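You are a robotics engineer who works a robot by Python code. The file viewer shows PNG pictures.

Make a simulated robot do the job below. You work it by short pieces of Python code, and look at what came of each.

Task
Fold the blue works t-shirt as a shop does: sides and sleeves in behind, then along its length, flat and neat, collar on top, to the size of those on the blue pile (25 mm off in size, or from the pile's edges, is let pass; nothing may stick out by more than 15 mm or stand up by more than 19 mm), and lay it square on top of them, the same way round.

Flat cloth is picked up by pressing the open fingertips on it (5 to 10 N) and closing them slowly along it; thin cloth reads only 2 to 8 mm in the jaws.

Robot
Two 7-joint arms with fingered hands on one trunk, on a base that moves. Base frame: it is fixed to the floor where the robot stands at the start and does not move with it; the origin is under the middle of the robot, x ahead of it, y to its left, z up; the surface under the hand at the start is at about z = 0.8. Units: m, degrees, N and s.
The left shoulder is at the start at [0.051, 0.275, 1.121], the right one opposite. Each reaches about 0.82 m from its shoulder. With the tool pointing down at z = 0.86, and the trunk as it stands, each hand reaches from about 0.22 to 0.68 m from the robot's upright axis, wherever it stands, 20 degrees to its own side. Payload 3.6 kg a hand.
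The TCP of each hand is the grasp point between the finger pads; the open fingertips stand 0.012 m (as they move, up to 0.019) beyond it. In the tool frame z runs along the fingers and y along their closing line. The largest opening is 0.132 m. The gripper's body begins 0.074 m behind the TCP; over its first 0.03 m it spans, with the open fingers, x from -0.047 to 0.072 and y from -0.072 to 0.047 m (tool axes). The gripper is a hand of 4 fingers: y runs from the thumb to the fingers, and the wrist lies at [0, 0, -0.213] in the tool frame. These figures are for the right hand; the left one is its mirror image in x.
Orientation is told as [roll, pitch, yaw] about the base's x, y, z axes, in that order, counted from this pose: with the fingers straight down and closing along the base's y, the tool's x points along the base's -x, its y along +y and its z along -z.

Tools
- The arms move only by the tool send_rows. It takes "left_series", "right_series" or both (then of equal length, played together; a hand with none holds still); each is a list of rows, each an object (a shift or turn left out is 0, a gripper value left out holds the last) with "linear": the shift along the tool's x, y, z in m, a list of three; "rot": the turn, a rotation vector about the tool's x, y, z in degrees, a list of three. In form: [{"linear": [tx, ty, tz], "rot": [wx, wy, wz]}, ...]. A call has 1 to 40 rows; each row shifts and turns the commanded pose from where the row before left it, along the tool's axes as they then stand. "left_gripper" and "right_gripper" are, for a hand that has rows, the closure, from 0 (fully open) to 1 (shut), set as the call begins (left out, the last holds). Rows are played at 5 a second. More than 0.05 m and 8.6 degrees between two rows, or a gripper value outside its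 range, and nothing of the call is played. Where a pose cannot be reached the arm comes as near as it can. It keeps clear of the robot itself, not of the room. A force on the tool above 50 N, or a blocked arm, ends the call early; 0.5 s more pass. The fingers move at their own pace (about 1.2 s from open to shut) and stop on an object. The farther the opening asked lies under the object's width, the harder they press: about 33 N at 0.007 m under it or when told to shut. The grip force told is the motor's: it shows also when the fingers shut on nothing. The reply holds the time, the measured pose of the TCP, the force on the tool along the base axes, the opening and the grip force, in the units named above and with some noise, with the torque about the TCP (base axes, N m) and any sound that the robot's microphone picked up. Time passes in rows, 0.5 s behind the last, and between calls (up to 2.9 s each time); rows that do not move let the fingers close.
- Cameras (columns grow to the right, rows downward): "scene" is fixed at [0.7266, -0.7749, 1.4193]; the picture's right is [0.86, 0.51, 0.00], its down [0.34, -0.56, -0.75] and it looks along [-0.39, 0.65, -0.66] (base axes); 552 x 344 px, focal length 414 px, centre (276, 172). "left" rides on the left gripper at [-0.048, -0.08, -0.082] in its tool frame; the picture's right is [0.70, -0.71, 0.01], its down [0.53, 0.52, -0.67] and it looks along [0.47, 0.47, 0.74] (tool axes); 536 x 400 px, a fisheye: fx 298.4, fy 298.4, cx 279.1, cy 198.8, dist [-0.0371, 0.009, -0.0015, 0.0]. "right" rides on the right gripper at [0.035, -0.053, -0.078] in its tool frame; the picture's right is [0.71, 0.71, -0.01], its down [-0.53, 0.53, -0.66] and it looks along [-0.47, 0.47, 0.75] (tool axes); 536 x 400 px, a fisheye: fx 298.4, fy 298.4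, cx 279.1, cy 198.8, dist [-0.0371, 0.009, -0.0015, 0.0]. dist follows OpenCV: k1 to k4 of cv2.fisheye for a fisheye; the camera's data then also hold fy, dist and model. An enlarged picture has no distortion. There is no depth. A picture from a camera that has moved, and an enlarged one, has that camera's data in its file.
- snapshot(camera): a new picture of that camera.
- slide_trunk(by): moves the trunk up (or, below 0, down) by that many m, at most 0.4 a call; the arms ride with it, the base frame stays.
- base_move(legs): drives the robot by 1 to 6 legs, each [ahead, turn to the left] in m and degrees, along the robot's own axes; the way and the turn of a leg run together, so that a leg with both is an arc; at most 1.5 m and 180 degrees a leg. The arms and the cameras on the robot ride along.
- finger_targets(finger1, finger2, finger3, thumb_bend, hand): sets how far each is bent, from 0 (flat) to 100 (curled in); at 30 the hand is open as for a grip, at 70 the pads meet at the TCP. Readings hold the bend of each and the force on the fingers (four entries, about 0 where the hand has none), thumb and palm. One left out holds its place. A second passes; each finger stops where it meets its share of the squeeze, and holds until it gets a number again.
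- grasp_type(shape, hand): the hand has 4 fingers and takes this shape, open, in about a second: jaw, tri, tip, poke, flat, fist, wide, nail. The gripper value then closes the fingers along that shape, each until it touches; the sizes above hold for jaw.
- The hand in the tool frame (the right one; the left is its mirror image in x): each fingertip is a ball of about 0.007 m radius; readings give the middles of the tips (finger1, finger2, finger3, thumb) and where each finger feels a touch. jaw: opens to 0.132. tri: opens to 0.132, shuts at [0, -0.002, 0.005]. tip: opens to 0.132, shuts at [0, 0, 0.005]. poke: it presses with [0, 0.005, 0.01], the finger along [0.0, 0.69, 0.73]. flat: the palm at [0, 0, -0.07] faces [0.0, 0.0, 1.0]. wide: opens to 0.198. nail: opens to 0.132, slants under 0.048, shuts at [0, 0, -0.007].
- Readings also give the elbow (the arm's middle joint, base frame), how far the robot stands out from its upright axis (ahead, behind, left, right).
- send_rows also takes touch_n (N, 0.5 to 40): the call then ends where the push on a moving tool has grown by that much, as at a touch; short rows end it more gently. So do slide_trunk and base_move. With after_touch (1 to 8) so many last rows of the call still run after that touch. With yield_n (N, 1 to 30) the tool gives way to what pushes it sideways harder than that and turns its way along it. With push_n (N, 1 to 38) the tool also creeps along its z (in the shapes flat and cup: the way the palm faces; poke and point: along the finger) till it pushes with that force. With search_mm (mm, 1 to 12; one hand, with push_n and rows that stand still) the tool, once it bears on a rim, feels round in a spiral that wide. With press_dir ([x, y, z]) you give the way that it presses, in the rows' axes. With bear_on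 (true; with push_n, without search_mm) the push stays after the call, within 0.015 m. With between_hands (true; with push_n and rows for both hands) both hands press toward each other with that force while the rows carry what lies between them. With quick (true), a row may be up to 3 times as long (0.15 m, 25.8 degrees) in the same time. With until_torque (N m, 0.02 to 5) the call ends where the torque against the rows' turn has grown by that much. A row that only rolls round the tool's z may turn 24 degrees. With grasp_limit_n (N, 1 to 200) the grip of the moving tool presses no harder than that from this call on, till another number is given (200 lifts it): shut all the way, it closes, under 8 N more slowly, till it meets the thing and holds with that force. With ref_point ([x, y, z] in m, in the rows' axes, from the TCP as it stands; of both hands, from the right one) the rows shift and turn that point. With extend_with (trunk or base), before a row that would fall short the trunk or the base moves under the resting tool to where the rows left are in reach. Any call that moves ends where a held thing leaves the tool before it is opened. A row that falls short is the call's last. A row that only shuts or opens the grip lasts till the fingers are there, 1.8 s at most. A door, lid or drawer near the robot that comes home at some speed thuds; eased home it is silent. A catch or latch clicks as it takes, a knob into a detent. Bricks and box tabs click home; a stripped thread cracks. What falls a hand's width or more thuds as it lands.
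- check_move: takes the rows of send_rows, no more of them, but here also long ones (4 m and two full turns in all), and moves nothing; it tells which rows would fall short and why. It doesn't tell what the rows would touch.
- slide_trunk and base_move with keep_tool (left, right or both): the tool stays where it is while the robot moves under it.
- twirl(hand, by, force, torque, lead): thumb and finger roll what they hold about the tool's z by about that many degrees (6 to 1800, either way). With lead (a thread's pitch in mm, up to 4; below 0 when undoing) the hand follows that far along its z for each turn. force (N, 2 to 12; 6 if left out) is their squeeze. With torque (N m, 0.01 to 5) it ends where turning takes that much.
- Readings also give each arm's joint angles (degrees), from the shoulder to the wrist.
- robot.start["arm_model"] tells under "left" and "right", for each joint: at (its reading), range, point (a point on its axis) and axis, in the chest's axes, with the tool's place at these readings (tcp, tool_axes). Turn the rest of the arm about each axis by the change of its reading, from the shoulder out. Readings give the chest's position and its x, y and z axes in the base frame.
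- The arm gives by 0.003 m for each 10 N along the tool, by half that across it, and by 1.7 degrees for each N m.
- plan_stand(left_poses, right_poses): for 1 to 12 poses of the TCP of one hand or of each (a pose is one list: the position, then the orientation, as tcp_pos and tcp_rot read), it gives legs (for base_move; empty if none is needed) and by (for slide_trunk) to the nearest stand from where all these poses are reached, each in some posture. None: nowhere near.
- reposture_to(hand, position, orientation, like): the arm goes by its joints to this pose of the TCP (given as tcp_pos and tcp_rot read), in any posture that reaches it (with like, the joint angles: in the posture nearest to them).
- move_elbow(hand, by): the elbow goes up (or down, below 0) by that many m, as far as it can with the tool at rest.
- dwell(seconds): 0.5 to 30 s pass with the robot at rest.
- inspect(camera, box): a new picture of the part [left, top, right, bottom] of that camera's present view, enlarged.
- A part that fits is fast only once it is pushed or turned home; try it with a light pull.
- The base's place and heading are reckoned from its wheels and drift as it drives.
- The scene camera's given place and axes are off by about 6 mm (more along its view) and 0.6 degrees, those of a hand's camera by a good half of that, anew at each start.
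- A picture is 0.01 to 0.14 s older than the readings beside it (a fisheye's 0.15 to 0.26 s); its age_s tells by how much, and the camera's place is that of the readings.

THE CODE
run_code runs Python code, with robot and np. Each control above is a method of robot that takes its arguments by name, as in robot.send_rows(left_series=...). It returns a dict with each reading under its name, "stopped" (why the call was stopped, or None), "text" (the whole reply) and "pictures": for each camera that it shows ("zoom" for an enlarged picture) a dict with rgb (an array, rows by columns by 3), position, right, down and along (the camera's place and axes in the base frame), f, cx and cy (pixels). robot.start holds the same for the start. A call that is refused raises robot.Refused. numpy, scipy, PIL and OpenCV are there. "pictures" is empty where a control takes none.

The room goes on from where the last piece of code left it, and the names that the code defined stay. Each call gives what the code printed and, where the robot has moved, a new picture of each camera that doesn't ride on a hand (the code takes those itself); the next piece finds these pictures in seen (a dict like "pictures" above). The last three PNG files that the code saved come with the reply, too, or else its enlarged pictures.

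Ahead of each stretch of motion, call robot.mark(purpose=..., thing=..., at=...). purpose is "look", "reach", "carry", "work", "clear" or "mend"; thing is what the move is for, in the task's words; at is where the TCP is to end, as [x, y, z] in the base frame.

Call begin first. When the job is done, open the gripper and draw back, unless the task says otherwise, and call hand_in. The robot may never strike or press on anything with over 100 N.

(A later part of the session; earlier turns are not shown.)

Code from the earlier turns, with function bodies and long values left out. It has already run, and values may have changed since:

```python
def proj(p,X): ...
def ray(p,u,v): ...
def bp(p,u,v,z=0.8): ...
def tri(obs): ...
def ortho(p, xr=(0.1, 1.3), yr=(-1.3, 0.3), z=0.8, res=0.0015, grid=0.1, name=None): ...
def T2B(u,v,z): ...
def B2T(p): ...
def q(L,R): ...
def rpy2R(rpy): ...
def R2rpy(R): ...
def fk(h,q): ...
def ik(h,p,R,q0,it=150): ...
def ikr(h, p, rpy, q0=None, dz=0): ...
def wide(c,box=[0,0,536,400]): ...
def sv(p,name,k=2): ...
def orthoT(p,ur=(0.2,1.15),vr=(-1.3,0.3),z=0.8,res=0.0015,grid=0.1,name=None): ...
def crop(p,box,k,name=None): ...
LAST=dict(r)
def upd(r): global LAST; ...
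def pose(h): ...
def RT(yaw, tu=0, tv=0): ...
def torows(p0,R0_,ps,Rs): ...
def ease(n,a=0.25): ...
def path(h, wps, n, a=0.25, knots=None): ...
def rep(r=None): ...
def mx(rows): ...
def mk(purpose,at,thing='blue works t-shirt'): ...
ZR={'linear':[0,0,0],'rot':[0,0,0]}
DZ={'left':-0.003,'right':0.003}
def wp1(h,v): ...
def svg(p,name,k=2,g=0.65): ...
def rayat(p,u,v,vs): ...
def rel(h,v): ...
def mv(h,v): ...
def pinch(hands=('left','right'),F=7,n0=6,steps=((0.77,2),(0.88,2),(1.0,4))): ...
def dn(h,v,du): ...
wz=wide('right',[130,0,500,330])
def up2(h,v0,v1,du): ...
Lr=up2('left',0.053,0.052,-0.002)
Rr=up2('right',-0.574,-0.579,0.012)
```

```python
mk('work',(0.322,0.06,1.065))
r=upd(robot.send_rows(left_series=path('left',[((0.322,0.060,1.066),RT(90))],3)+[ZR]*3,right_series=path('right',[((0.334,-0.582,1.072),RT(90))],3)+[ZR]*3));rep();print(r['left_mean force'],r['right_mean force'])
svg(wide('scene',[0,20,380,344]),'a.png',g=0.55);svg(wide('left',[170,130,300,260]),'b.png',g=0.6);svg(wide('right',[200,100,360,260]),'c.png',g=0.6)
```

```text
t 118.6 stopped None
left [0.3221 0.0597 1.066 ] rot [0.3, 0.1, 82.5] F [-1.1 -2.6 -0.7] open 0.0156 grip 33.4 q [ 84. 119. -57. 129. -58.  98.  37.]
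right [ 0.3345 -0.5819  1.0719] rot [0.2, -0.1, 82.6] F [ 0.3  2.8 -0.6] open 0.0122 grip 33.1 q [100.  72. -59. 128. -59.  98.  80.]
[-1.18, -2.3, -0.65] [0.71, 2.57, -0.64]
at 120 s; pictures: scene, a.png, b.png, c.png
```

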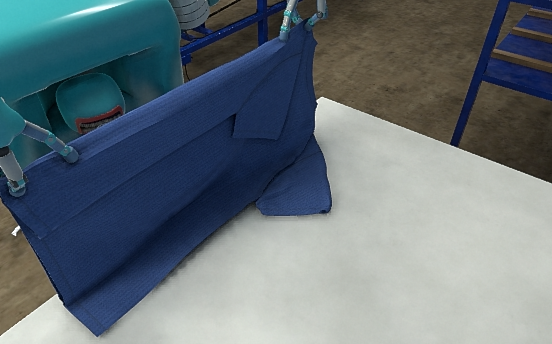

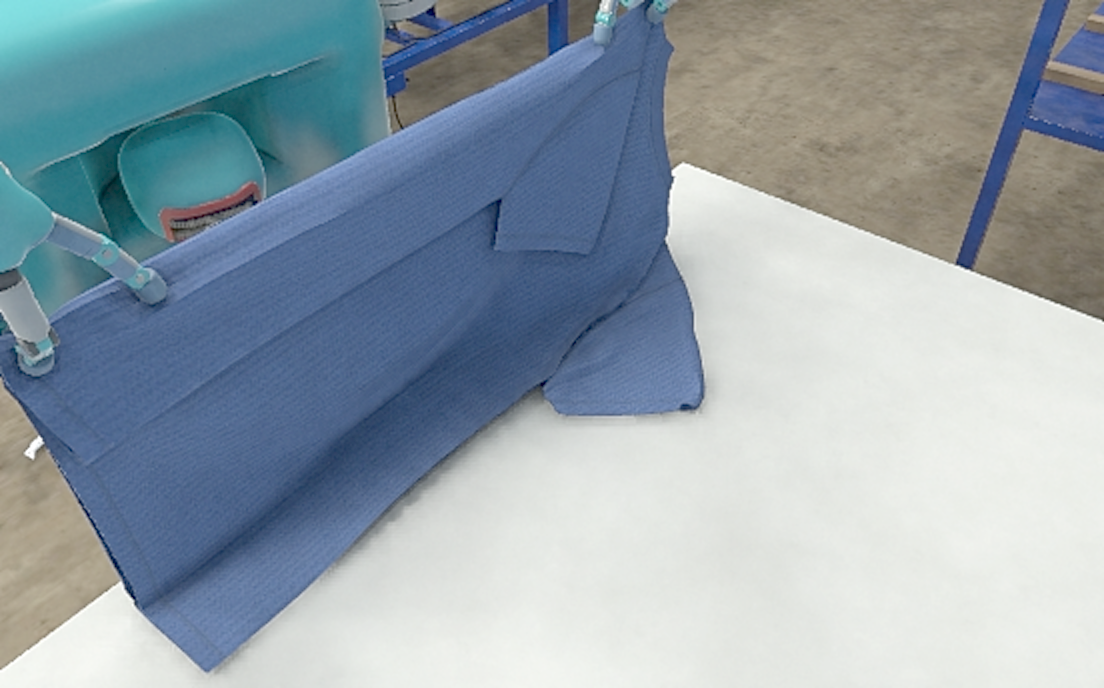

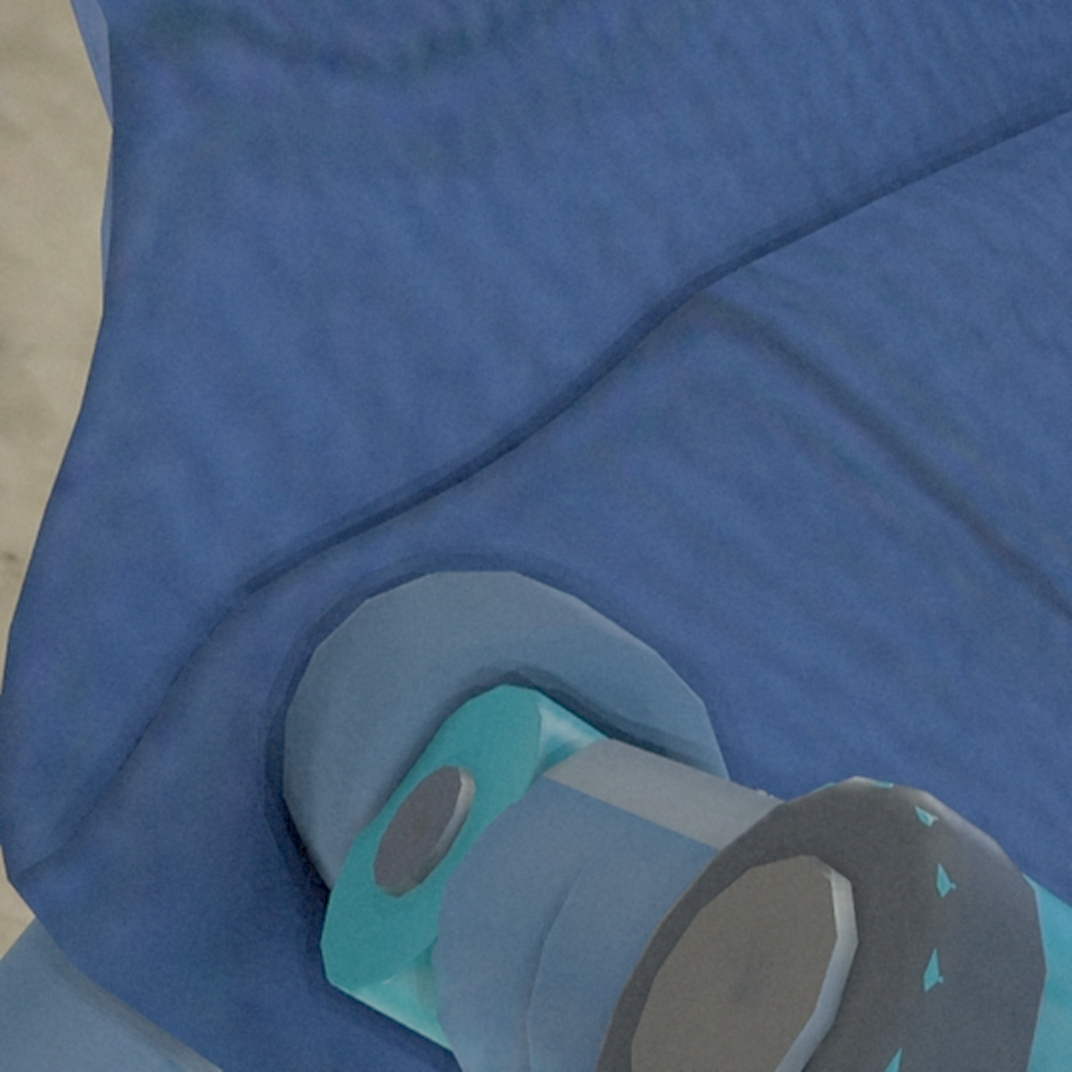

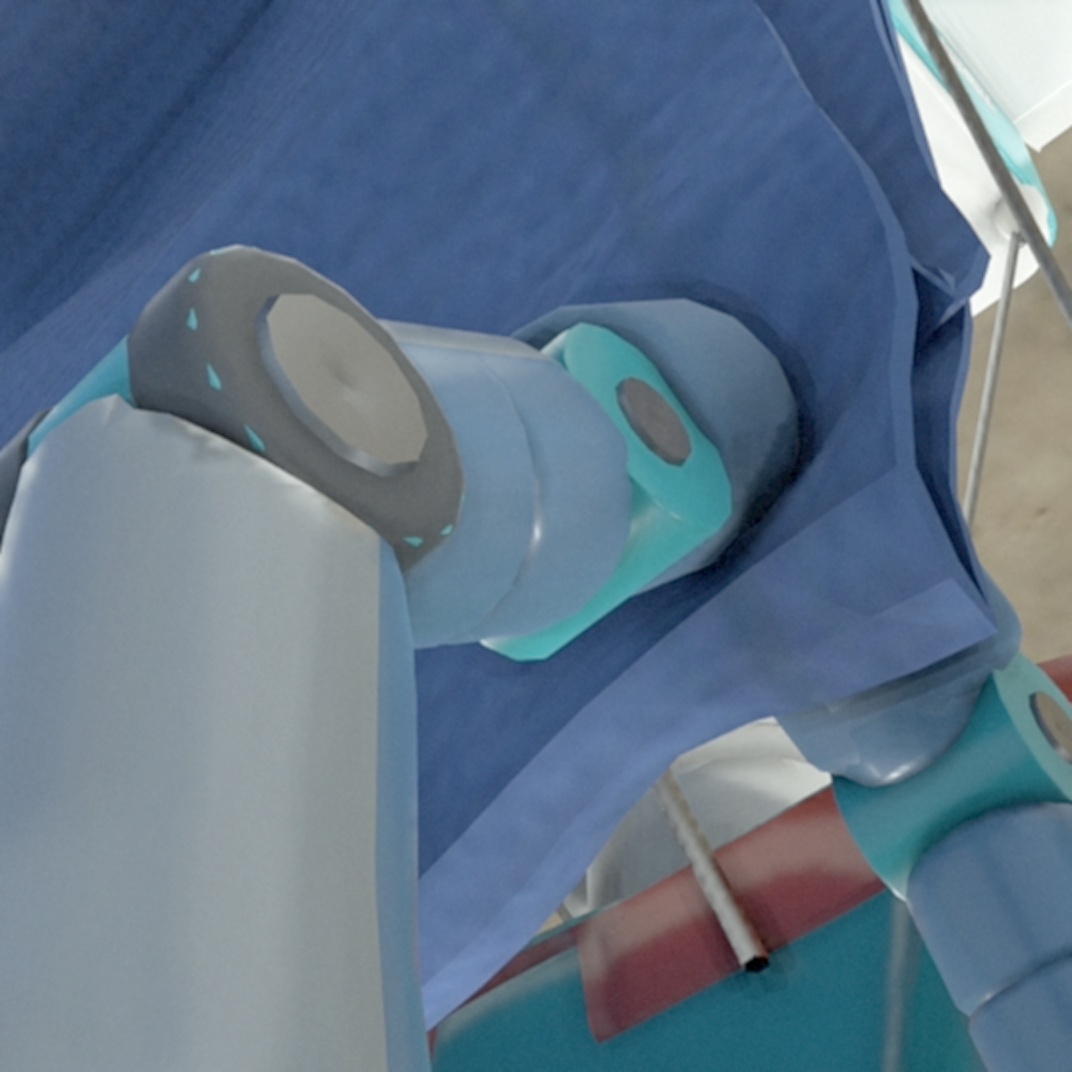

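```python
mk('work',(0.556,0.063,0.826))
def dn(h,v,du): return path(h,[((0.311+du,v,1.056+DZ[h]),RT(90)),((0.335+du,v,1.025+DZ[h]),RT(90)),((0.43+du,v,0.93+DZ[h]),RT(90)),((0.515+du,v,0.853+DZ[h]),RT(90)),((0.556+du,v,0.831+DZ[h]),RT(90))],26,a=0.18)
Lr=dn('left',0.064,0);Rr=dn('right',-0.582,0.002)
r=upd(robot.send_rows(left_series=Lr,right_series=Rr));rep()
svg(wide('left'),'a.png',g=0.65);svg(wide('right'),'b.png',g=0.65)
S=robot.snapshot(camera='scene')['pictures']['scene'];orthoT(S,ur=(0.25,0.75),vr=(-0.7,0.15),z=0.81,res=0.0008,grid=0.05,name='c.png')
```

```text
t 125.5 stopped None
left [0.5573 0.0647 0.8289] rot [-0.1, 0.1, 82.9] F [-1.2 -2.8 -0.1] open 0.0156 grip 33.7 q [ 70.  74. -77.  84. -86.  75.  27.]
right [ 0.5593 -0.5808  0.8359] rot [-0.4, -0.1, 83.2] F [-0.   3.2 -0.2] open 0.0122 grip 33.2 q [ 80.  45. -76.  81. -92.  82.  48.]
at 128 s; pictures: scene, a.png, b.png, c.png
```

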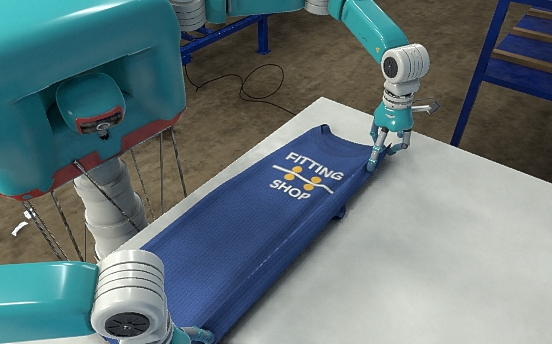

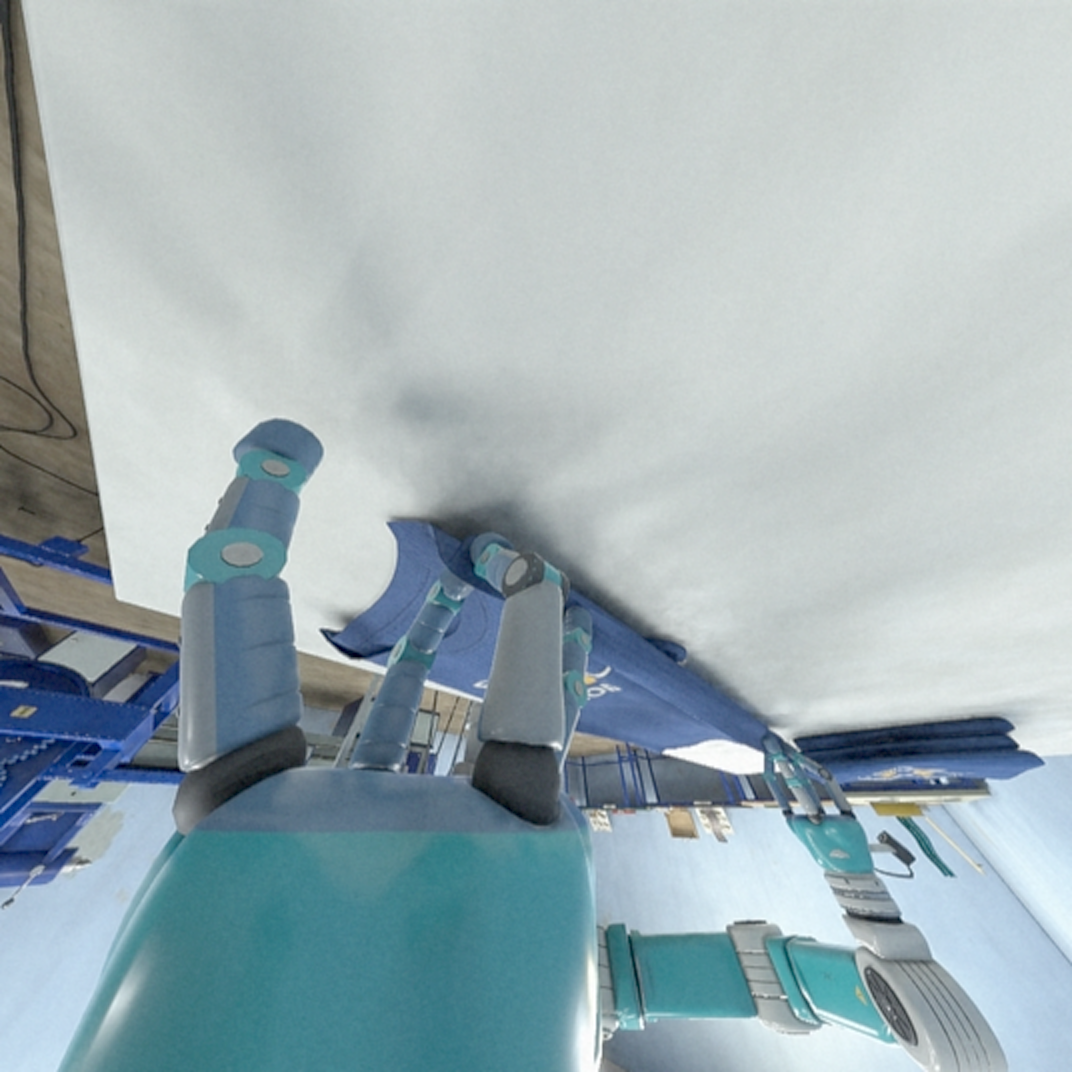

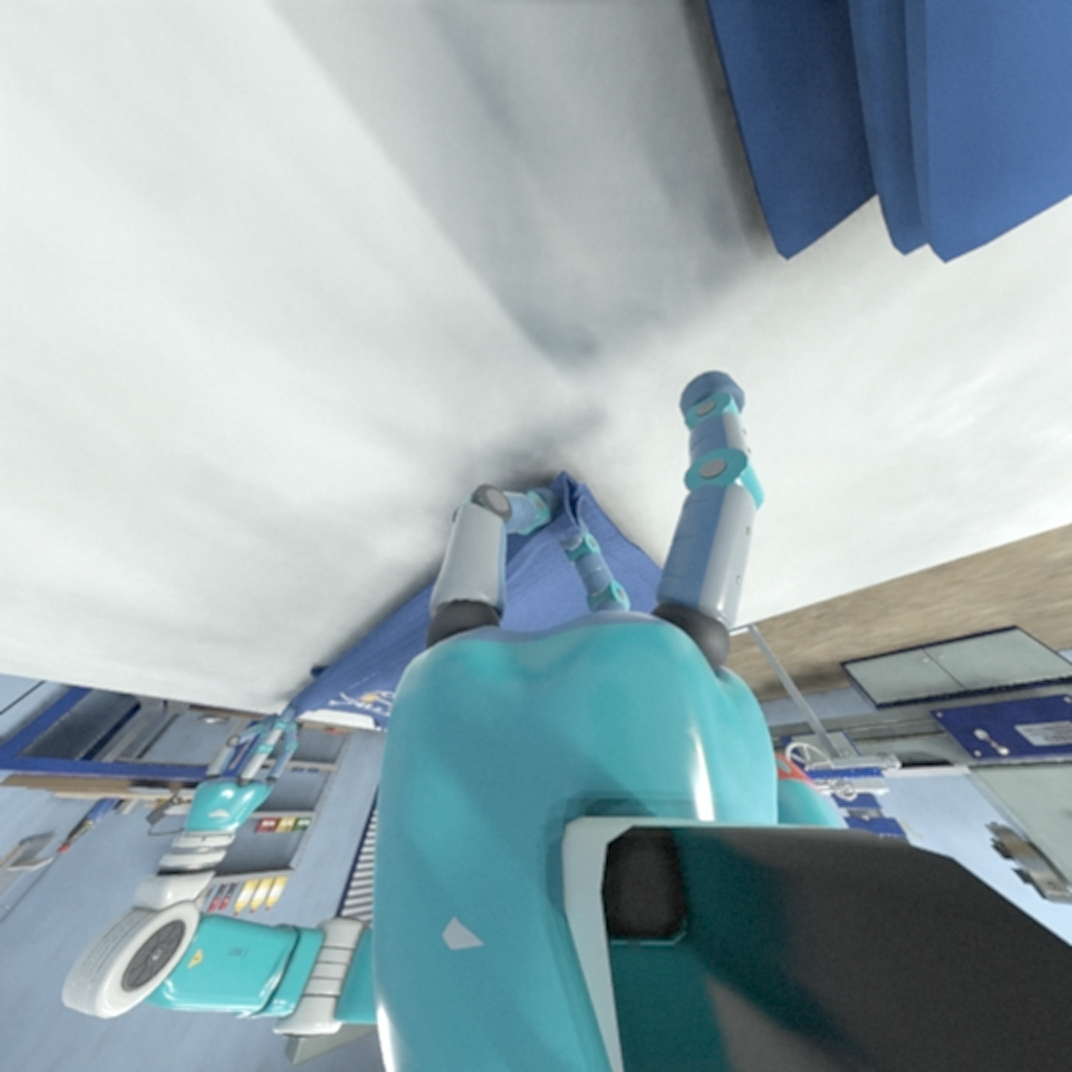

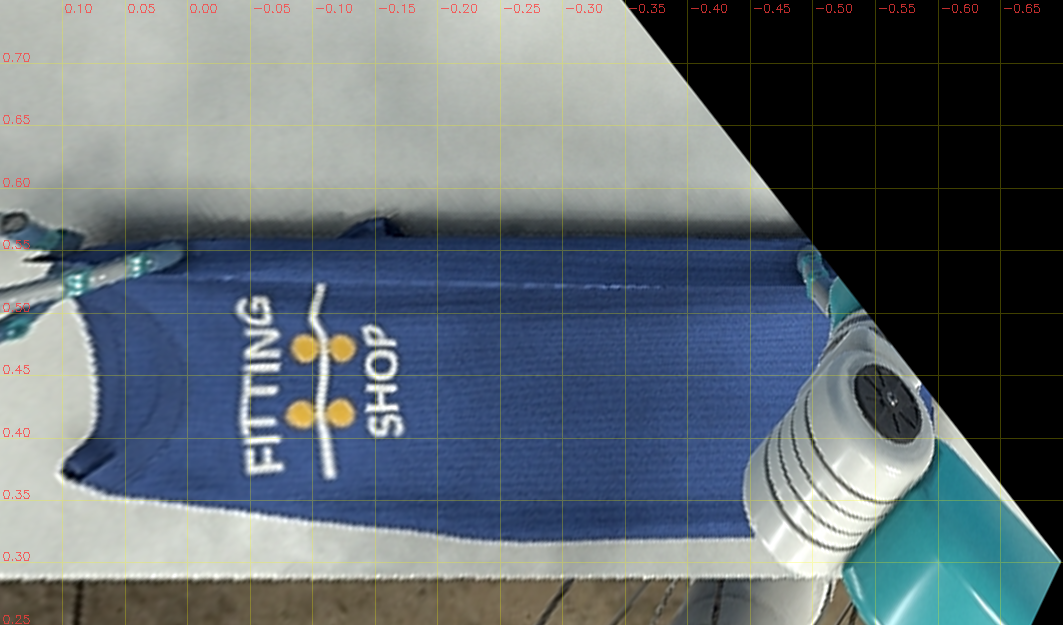

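```python
def chest(r=None):
    r=r or LAST
    return np.array(r['chest position']),np.array(r['chest axes']).T
def ikT(h,p,R,q0=None,dz=0,ch=None):
    C,A=ch or chest()
    q,e,er=ik(h,A.T@(T2B(*p)-C-[0,0,dz]),A.T@R,q0 if q0 is not None else LAST[h+'_joint angles'])
    el=B2T(A@fk(h,q)[2][3]+C+[0,0,dz])
    return q.round(0),round(float(e),4),round(float(er),1),el.round(2)
for dz in (0.2,0.24):
  for h,v in (('left',0.064),('right',-0.582)):
    for p,tu in (((0.62,v,1.345),0),((0.62,v,1.345),12),((0.34,v,1.075),0),((0.60,v,0.826),0)):
        print(dz,h,p,tu,ikT(h,p,RT(90,tu=tu),dz=dz))
```

```text
0.2 left (0.62, 0.064, 1.345) 0 (array([ 115.,   57., -102.,   33.,  -65.,  107.,    1.]), 0.0, 0.0, array([0.35, 0.04, 1.46]))
0.2 left (0.62, 0.064, 1.345) 12 (array([115.,  71., -94.,  59., -71.,  94.,  14.]), 0.0, 0.0, array([0.3 , 0.11, 1.47]))
0.2 left (0.34, 0.064, 1.075) 0 (array([ 44., 111., -56., 135., -85.,  66.,  42.]), 0.0, 0.0, array([0.12, 0.22, 1.4 ]))
0.2 left (0.6, 0.064, 0.826) 0 (array([ 58.,  43., -79.,  36., -86.,  60.,   5.]), 0.0, 0.0, array([0.35, 0.06, 1.18]))
0.2 right (0.62, -0.582, 1.345) 0 (array([118.,  27., -96.,  20., -62., 108.,  15.]), 0.0, 0.0, array([ 0.35, -0.63,  1.46]))
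0.2 right (0.62, -0.582, 1.345) 12 (array([120.,  44., -94.,  55., -66.,  91.,  32.]), 0.0, 0.0, array([ 0.33, -0.71,  1.48]))
0.2 right (0.34, -0.582, 1.075) 0 (array([ 88.,  67., -87., 137., -91.,  75.,  85.]), 0.0, 0.0, array([ 0.28, -0.86,  1.37]))
0.2 right (0.6, -0.582, 0.826) 0 (array([ 68.,  14., -84.,  23., -90.,  63.,  19.]), 0.0, 0.0, array([ 0.35, -0.64,  1.17]))
0.24 left (0.62, 0.064, 1.345) 0 (array([ 111.,   62., -100.,   45.,  -65.,  101.,    7.]), 0.0, 0.0, array([0.34, 0.07, 1.49]))
0.24 left (0.62, 0.064, 1.345) 12 (array([109.,  74., -92.,  66., -73.,  90.,  17.]), 0.0, 0.0, array([0.3 , 0.12, 1.49]))
0.24 left (0.34, 0.064, 1.075) 0 (array([ 40., 107., -60., 134., -93.,  63.,  45.]), 0.0, 0.0, array([0.14, 0.22, 1.42]))
0.24 left (0.6, 0.064, 0.826) 0 (array([ 56.,  32., -79.,  17., -81.,  58.,  -5.]), 0.0063, 0.1, array([0.35, 0.01, 1.19]))
0.24 right (0.62, -0.582, 1.345) 0 (array([116.,  34., -98.,  38., -59., 100.,  23.]), 0.0, 0.0, array([ 0.35, -0.67,  1.49]))
0.24 right (0.62, -0.582, 1.345) 12 (array([116.,  46., -92.,  62., -69.,  87.,  36.]), 0.0, 0.0, array([ 0.33, -0.73,  1.51]))
0.24 right (0.34, -0.582, 1.075) 0 (array([ 82.,  64., -88., 135., -99.,  74.,  86.]), 0.0, 0.0, array([ 0.29, -0.85,  1.37]))
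0.24 right (0.6, -0.582, 0.826) 0 (array([ 64.,  10., -84.,  16., -90.,  59.,  16.]), 0.017, 0.2, array([ 0.34, -0.62,  1.19]))
at 128 s; pictures: none, as the robot has not moved
```

```python
mk('mend',(0.615,0.064,1.35))
def up3(h,v,du): return path(h,[((0.525+du,v,0.94+DZ[h]),RT(90,tu=3)),((0.615+du,v,1.16+DZ[h]),RT(90,tu=12))],17)
Lr=up3('left',0.064,0);Rr=up3('right',-0.582,0.003)
c=robot.check_move(left_series=Lr,right_series=Rr)['text'];print(c[:100])
if c.startswith('every'):
    r=upd(robot.send_rows(left_series=Lr,right_series=Rr));rep()
    r=upd(robot.slide_trunk(by=0.19));rep();print(r['chest position'],r['chest axes'])
    svg(wide('left'),'a.png',g=0.65);svg(wide('right'),'b.png',g=0.65);svg(robot.snapshot(camera='scene')['pictures']['scene'],'c.png',g=0.6)
```

```text
every row is in reach
left fingertips at the last pose, as now bent (base frame): [[0.628, 0.062, 1.
t 132.4 stopped None
left [0.6144 0.0636 1.1582] rot [-11.8, -0.1, 82.8] F [-1.5 -3.3 -0.3] open 0.0156 grip 33.0 q [103.  70. -67.  58. -86. 106.  16.]
right [ 0.6182 -0.5812  1.1628] rot [-11.8, -0.2, 82.7] F [-0.   3.2 -0.8] open 0.0122 grip 32.6 q [111.  41. -67.  52. -86. 104.  33.]
t 135.6 stopped None
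left [0.6153 0.0634 1.3471] rot [-12.1, 0.0, 82.7] F [-1.2 -3.1 -0.7] open 0.0156 grip 33.4 q [ 99.  66. -62.  54. -90. 107.  14.]
right [ 0.6191 -0.5808  1.3522] rot [-12.0, 0.2, 82.8] F [ 0.4  3.4 -0.9] open 0.0122 grip 32.7 q [110.  38. -71.  46. -84. 103.  30.]
[-0.0101, -0.3552, 1.2859] [[0.9843, -0.1762, -0.0046], [0.1762, 0.9843, -0.0001], [0.0045, -0.0007, 1.0]]
at 138 s; pictures: scene, a.png, b.png, c.png
```

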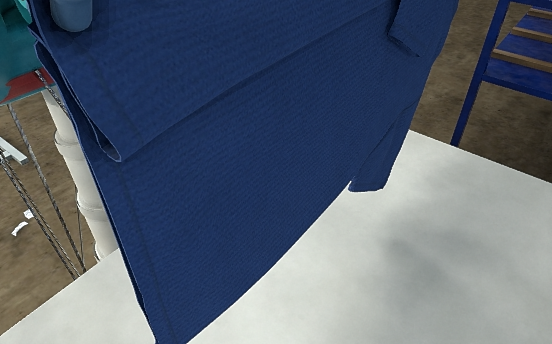

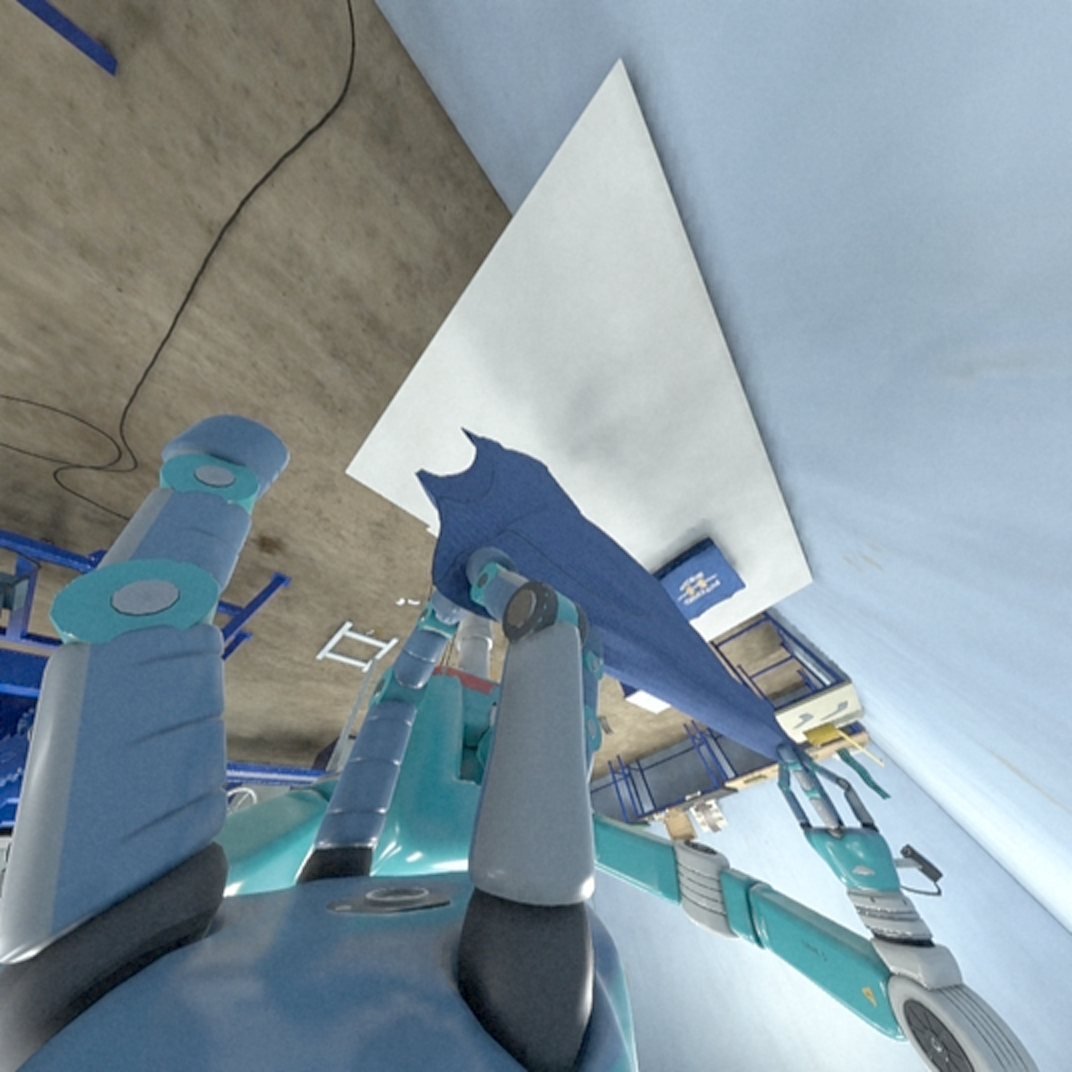

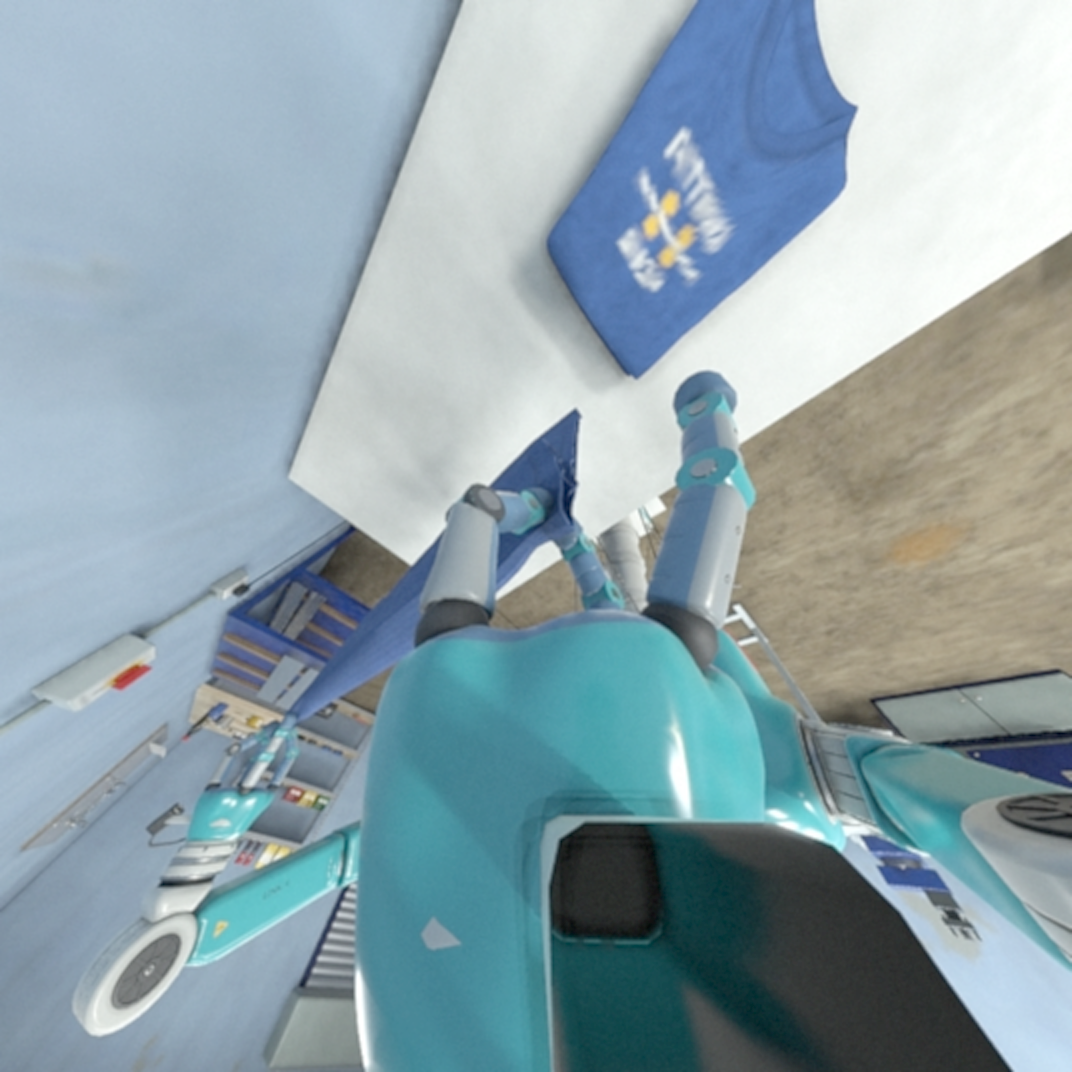

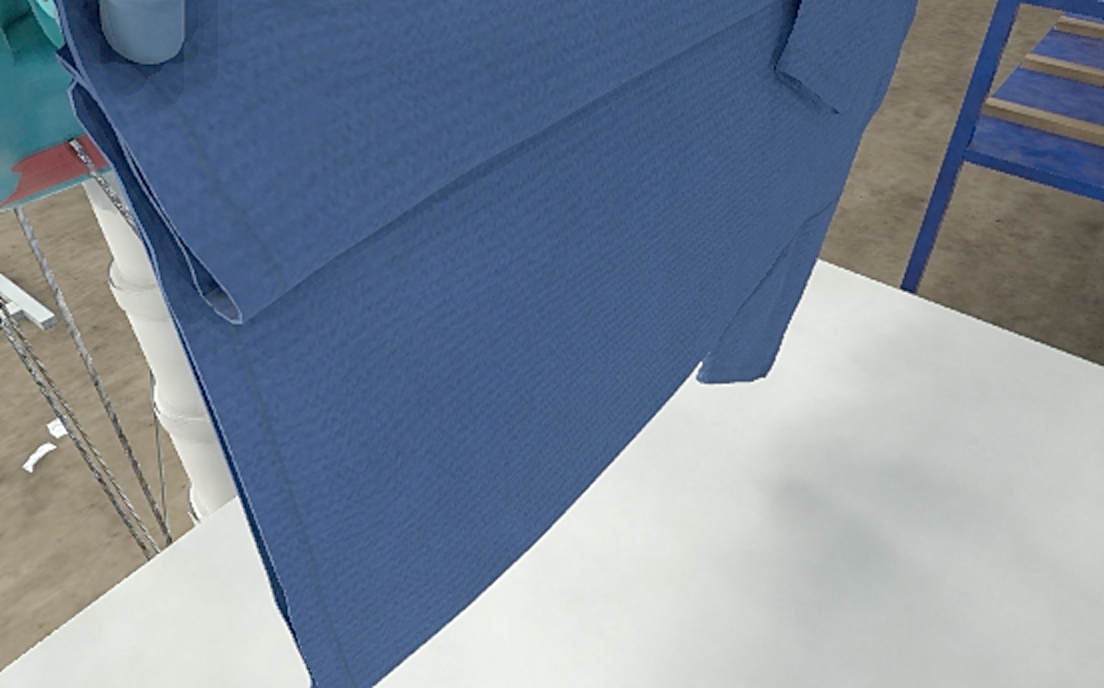

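```python
pile_hi=wide('right');pile_hi2=wide('right',[200,0,536,200])
mk('work',(0.35,0.064,1.072))
def dn(h,v,du): return path(h,[((0.597+du,v,1.322+DZ[h]),RT(90,tu=11)),((0.47+du,v,1.197+DZ[h]),RT(90,tu=5)),((0.35+du,v,1.074+DZ[h]),RT(90))],26,a=0.15)
Lr=dn('left',0.064,0);Rr=dn('right',-0.582,0.004)
c=robot.check_move(left_series=Lr,right_series=Rr)['text'];print(c[:100])
if c.startswith('every'):
    r=upd(robot.send_rows(left_series=Lr,right_series=Rr));rep()
    S=robot.snapshot(camera='scene')['pictures']['scene'];svg(S,'a.png',g=0.6);orthoT(S,ur=(0.25,0.75),vr=(-0.7,0.15),z=0.805,res=0.0008,grid=0.05,name='b.png');svg(wide('left'),'c.png',g=0.65)
```

```text
every row is in reach
left fingertips at the last pose, as now bent (base frame): [[0.364, 0.096, 1.
t 147.4 stopped None
left [0.3511 0.065  1.071 ] rot [-0.5, -0.1, 83.2] F [-0.8 -2.9 -0.2] open 0.0156 grip 33.5 q [ 56. 108. -68. 132. -85.  69.  42.]
right [ 0.3539 -0.5813  1.0779] rot [-0.5, -0.1, 82.7] F [ 0.3  3.2 -0.7] open 0.0118 grip 32.9 q [ 79.  65. -75. 132. -90.  82.  81.]
at 149 s; pictures: scene, a.png, b.png, c.png
```

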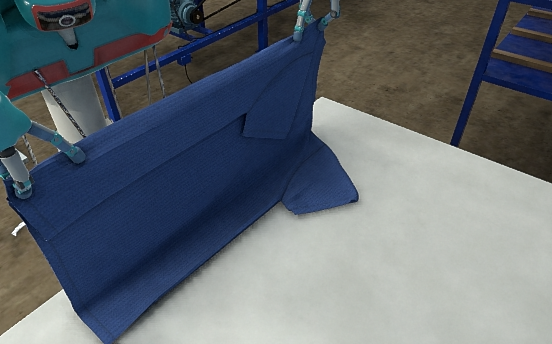

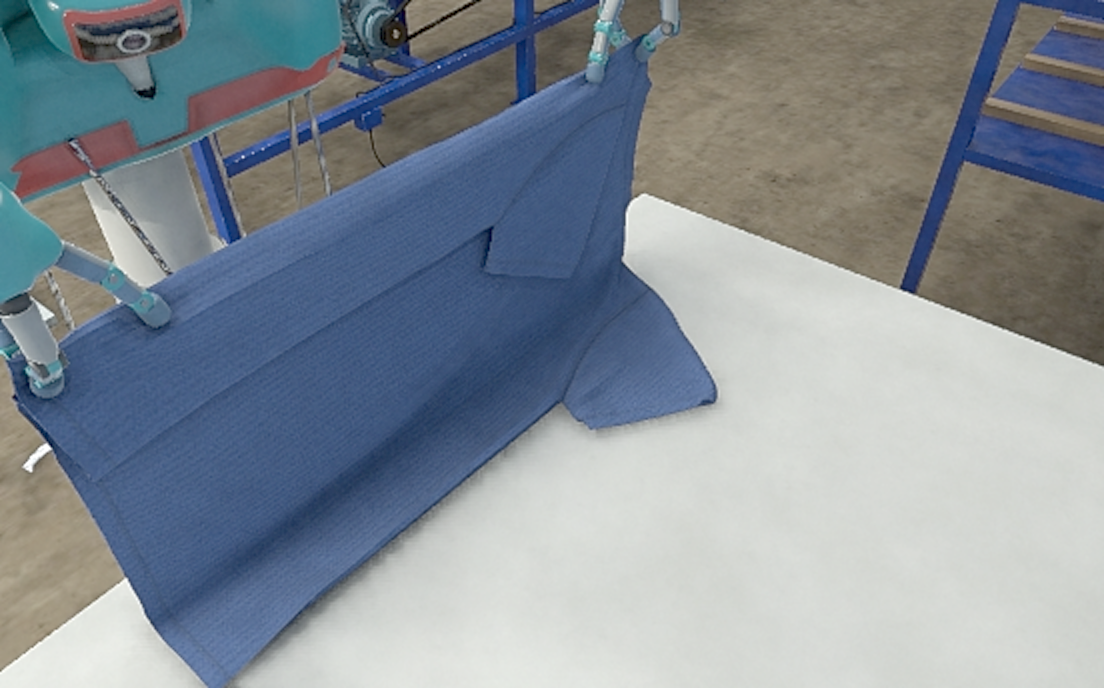

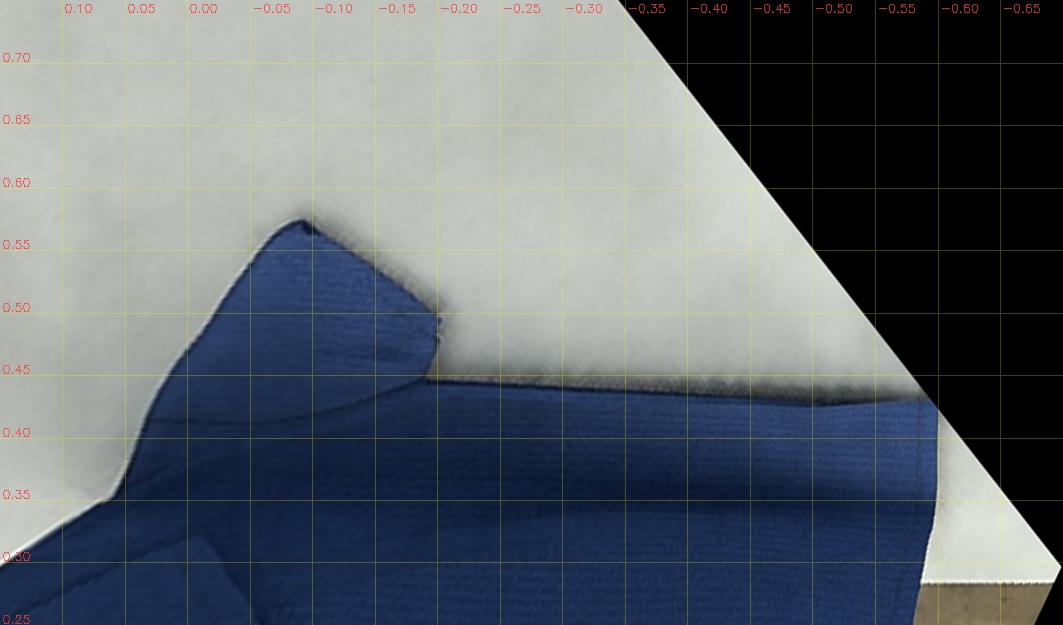

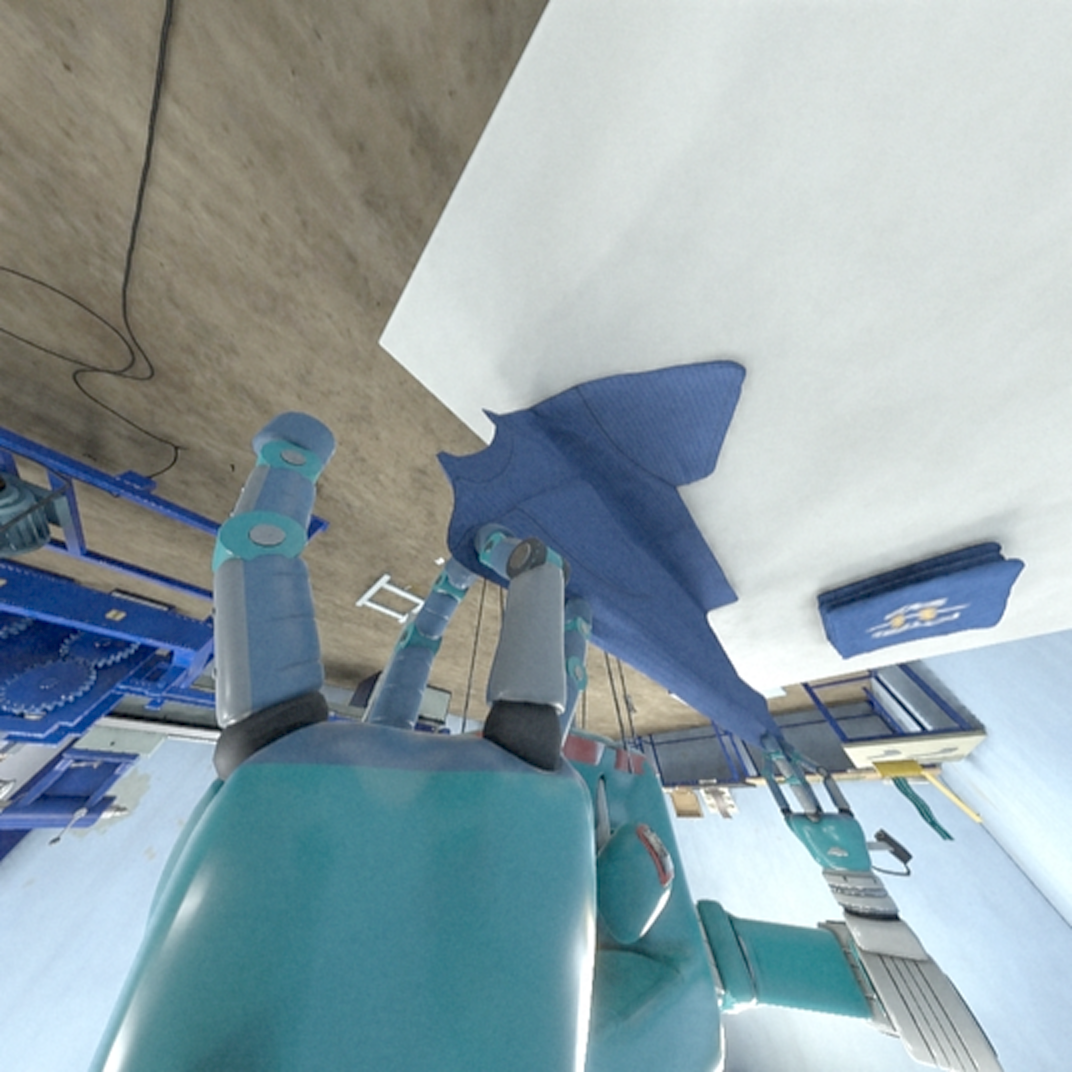

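```python
mk('work',(0.60,0.064,0.826))
def dn(h,v,du,ue): return path(h,[((0.358+du,v,1.05+DZ[h]),RT(90)),((0.385+du,v,1.02+DZ[h]),RT(90)),((0.475+du,v,0.93+DZ[h]),RT(90)),((ue-0.036,v,0.851+DZ[h]),RT(90)),((ue,v,0.829+DZ[h]),RT(90))],26,a=0.18)
Lr=dn('left',0.063,0,0.598);Rr=dn('right',-0.581,-0.002,0.588)
c=robot.check_move(left_series=Lr,right_series=Rr)['text'];print(c[:100])
if c.startswith('every'):
    r=upd(robot.send_rows(left_series=Lr,right_series=Rr));rep()
    svg(wide('left'),'a.png',g=0.65);svg(wide('right',[130,0,500,330]),'b.png',g=0.65)
    S=robot.snapshot(camera='scene')['pictures']['scene'];orthoT(S,ur=(0.25,0.75),vr=(-0.7,0.15),z=0.812,res=0.0008,grid=0.05,name='c.png')
```

```text
every row is in reach
left fingertips at the last pose, as now bent (base frame): [[0.608, 0.062, 0.
t 155.5 stopped None
left [0.5955 0.0609 0.8249] rot [0.4, 0.0, 82.7] F [-1.3 -2.6  0.2] open 0.0156 grip 33.1 q [ 55.  42. -74.  36. -90.  63.   6.]
right [ 0.5863 -0.5822  0.8303] rot [0.4, 0.0, 82.8] F [0.1 2.6 0.2] open 0.0122 grip 33.0 q [ 65.  19. -81.  35. -96.  65.  26.]
at 156 s; pictures: scene, a.png, b.png, c.png
```

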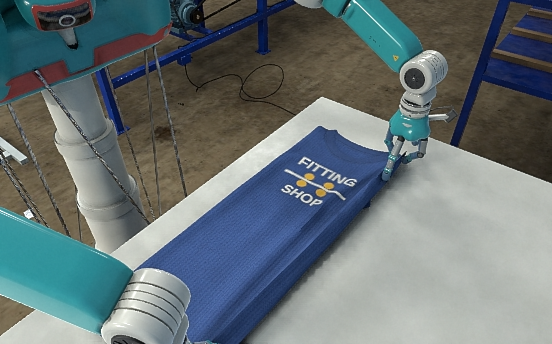

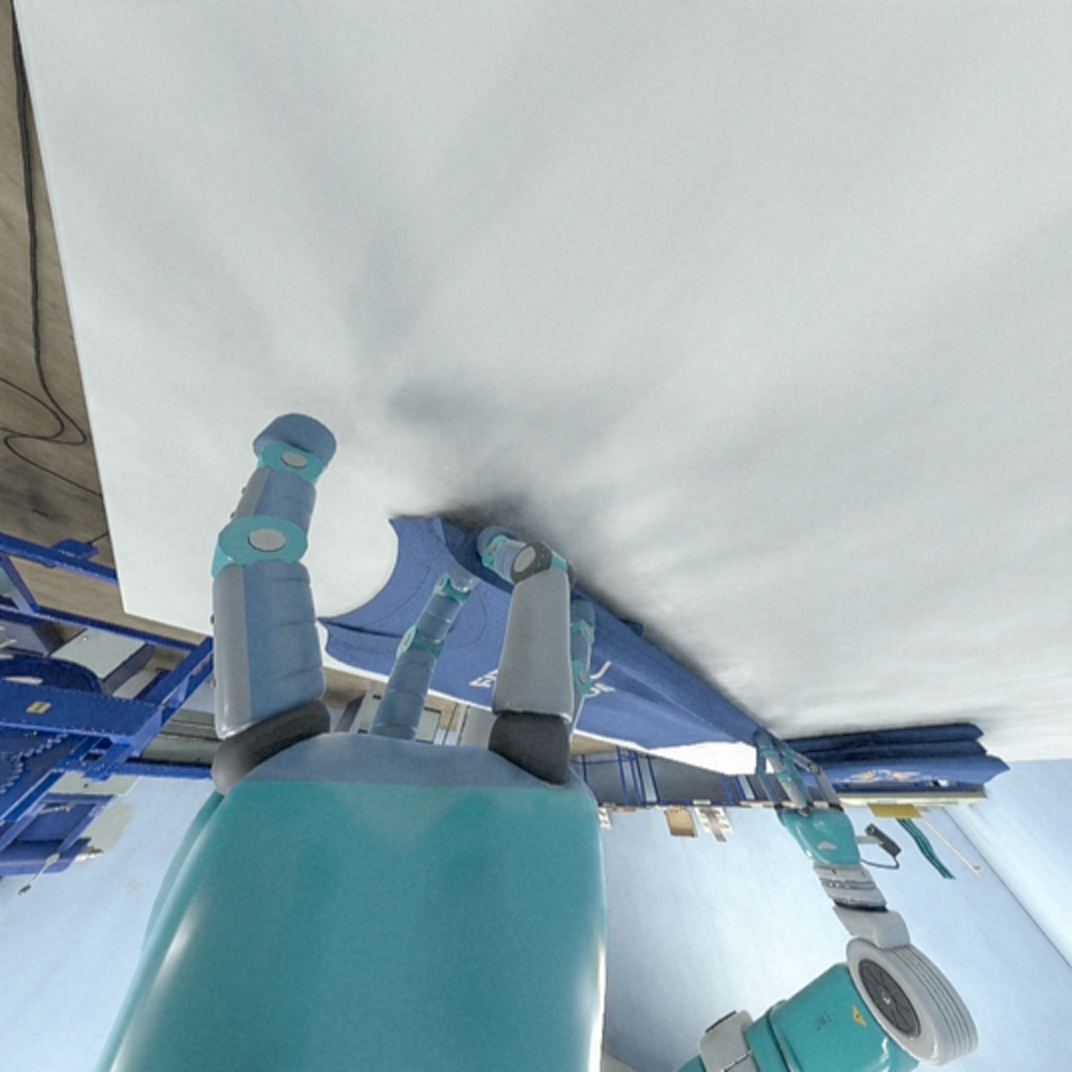

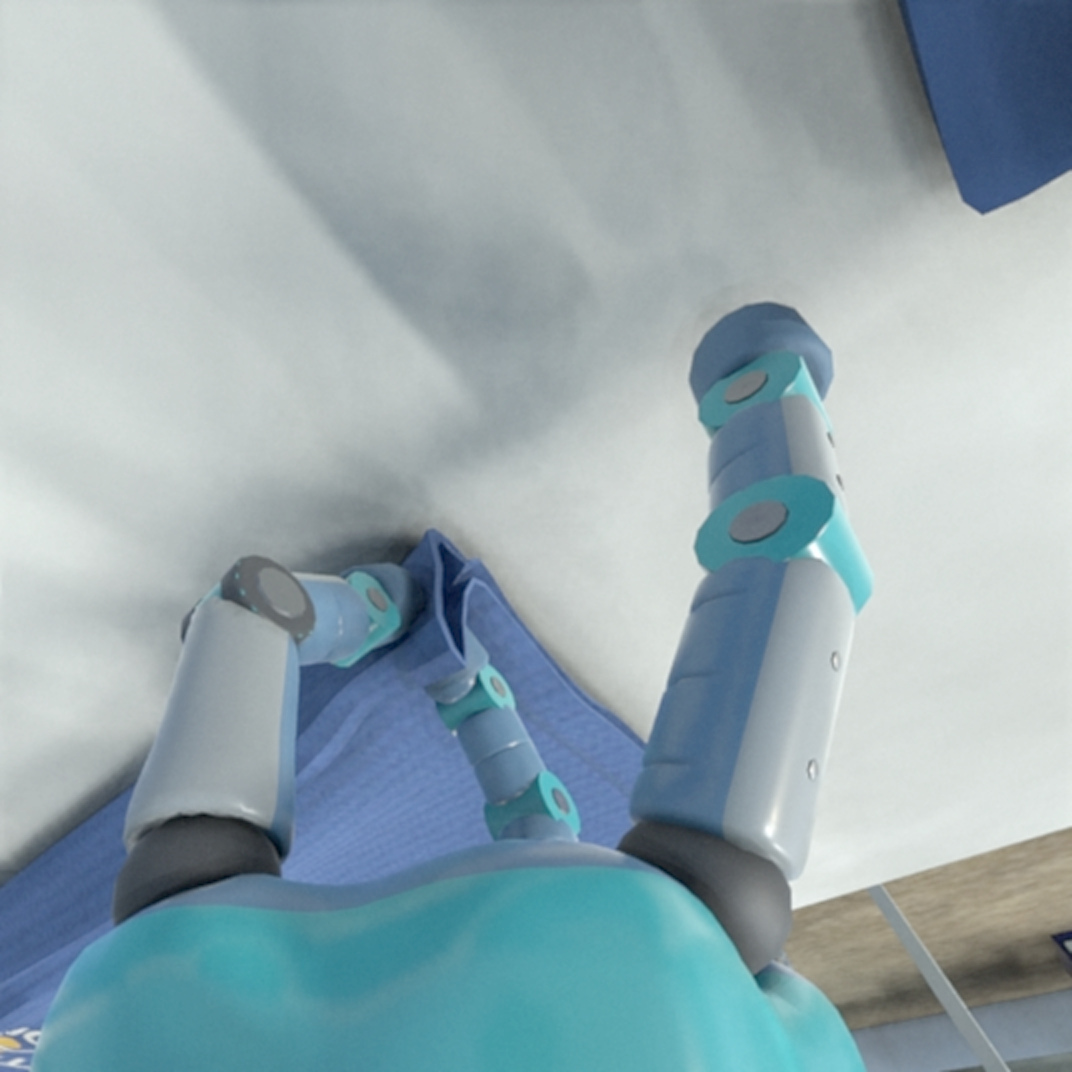

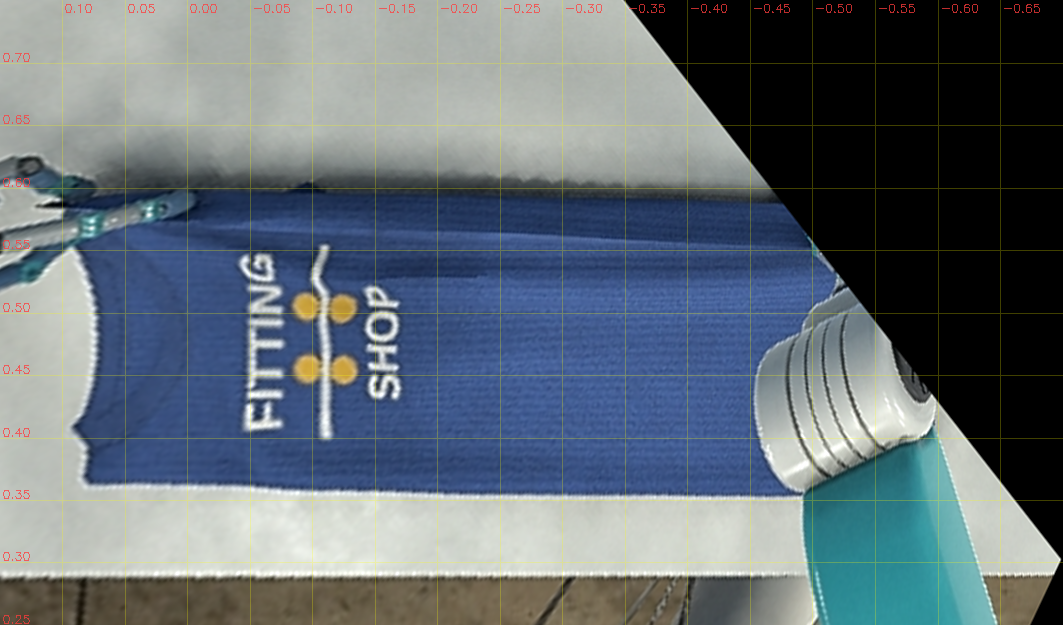

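```python
mk('clear',(0.63,0.055,0.88))
r=upd(robot.send_rows(left_series=path('left',[((0.603,0.056,0.822),RT(90,tu=3))],3),right_series=path('right',[((0.594,-0.578,0.828),RT(90,tu=3))],3)));rep()
def rel(h,u,v): return path(h,[((u+0.026,v,0.829+DZ[h]),RT(90,tu=9)),((u+0.036,v,0.85+DZ[h]),RT(90,tu=12)),((u+0.03,v,0.90),RT(90,tu=12))],9,a=0.12,knots=[0,0.42,0.65,1])
r=upd(robot.send_rows(left_series=rel('left',0.603,0.056),right_series=rel('right',0.594,-0.578),left_gripper=0.72,right_gripper=0.72));rep()
svg(wide('left'),'a.png',g=0.65);svg(wide('right',[130,0,536,400]),'b.png',g=0.65)
S=robot.snapshot(camera='scene')['pictures']['scene'];orthoT(S,ur=(0.25,0.75),vr=(-0.7,0.15),z=0.812,res=0.0008,grid=0.05,name='c.png')
```

```text
t 156.7 stopped None
left [0.6031 0.0568 0.8222] rot [-2.7, 0.0, 82.7] F [-1.3 -1.2 -0.2] open 0.0156 grip 33.1 q [ 55.  43. -74.  39. -92.  60.   8.]
right [ 0.5933 -0.5783  0.8287] rot [-3.0, 0.0, 82.8] F [-0.1  1.3  0.5] open 0.0122 grip 32.6 q [ 65.  20. -82.  38. -98.  62.  29.]
t 159.2 stopped None
left [0.6319 0.056  0.8997] rot [-12.4, -0.1, 82.7] F [-1.2  0.2  0.5] open 0.0372 grip 0.1 q [ 58.  55. -74.  59. -97.  56.  20.]
right [ 0.6245 -0.5788  0.8991] rot [-11.9, 0.0, 82.8] F [ 0.4 -0.  -0.5] open 0.0361 grip 0.1 q [  70.   30.  -83.   56. -103.   60.   40.]
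at 159 s; pictures: scene, a.png, b.png, c.png
```

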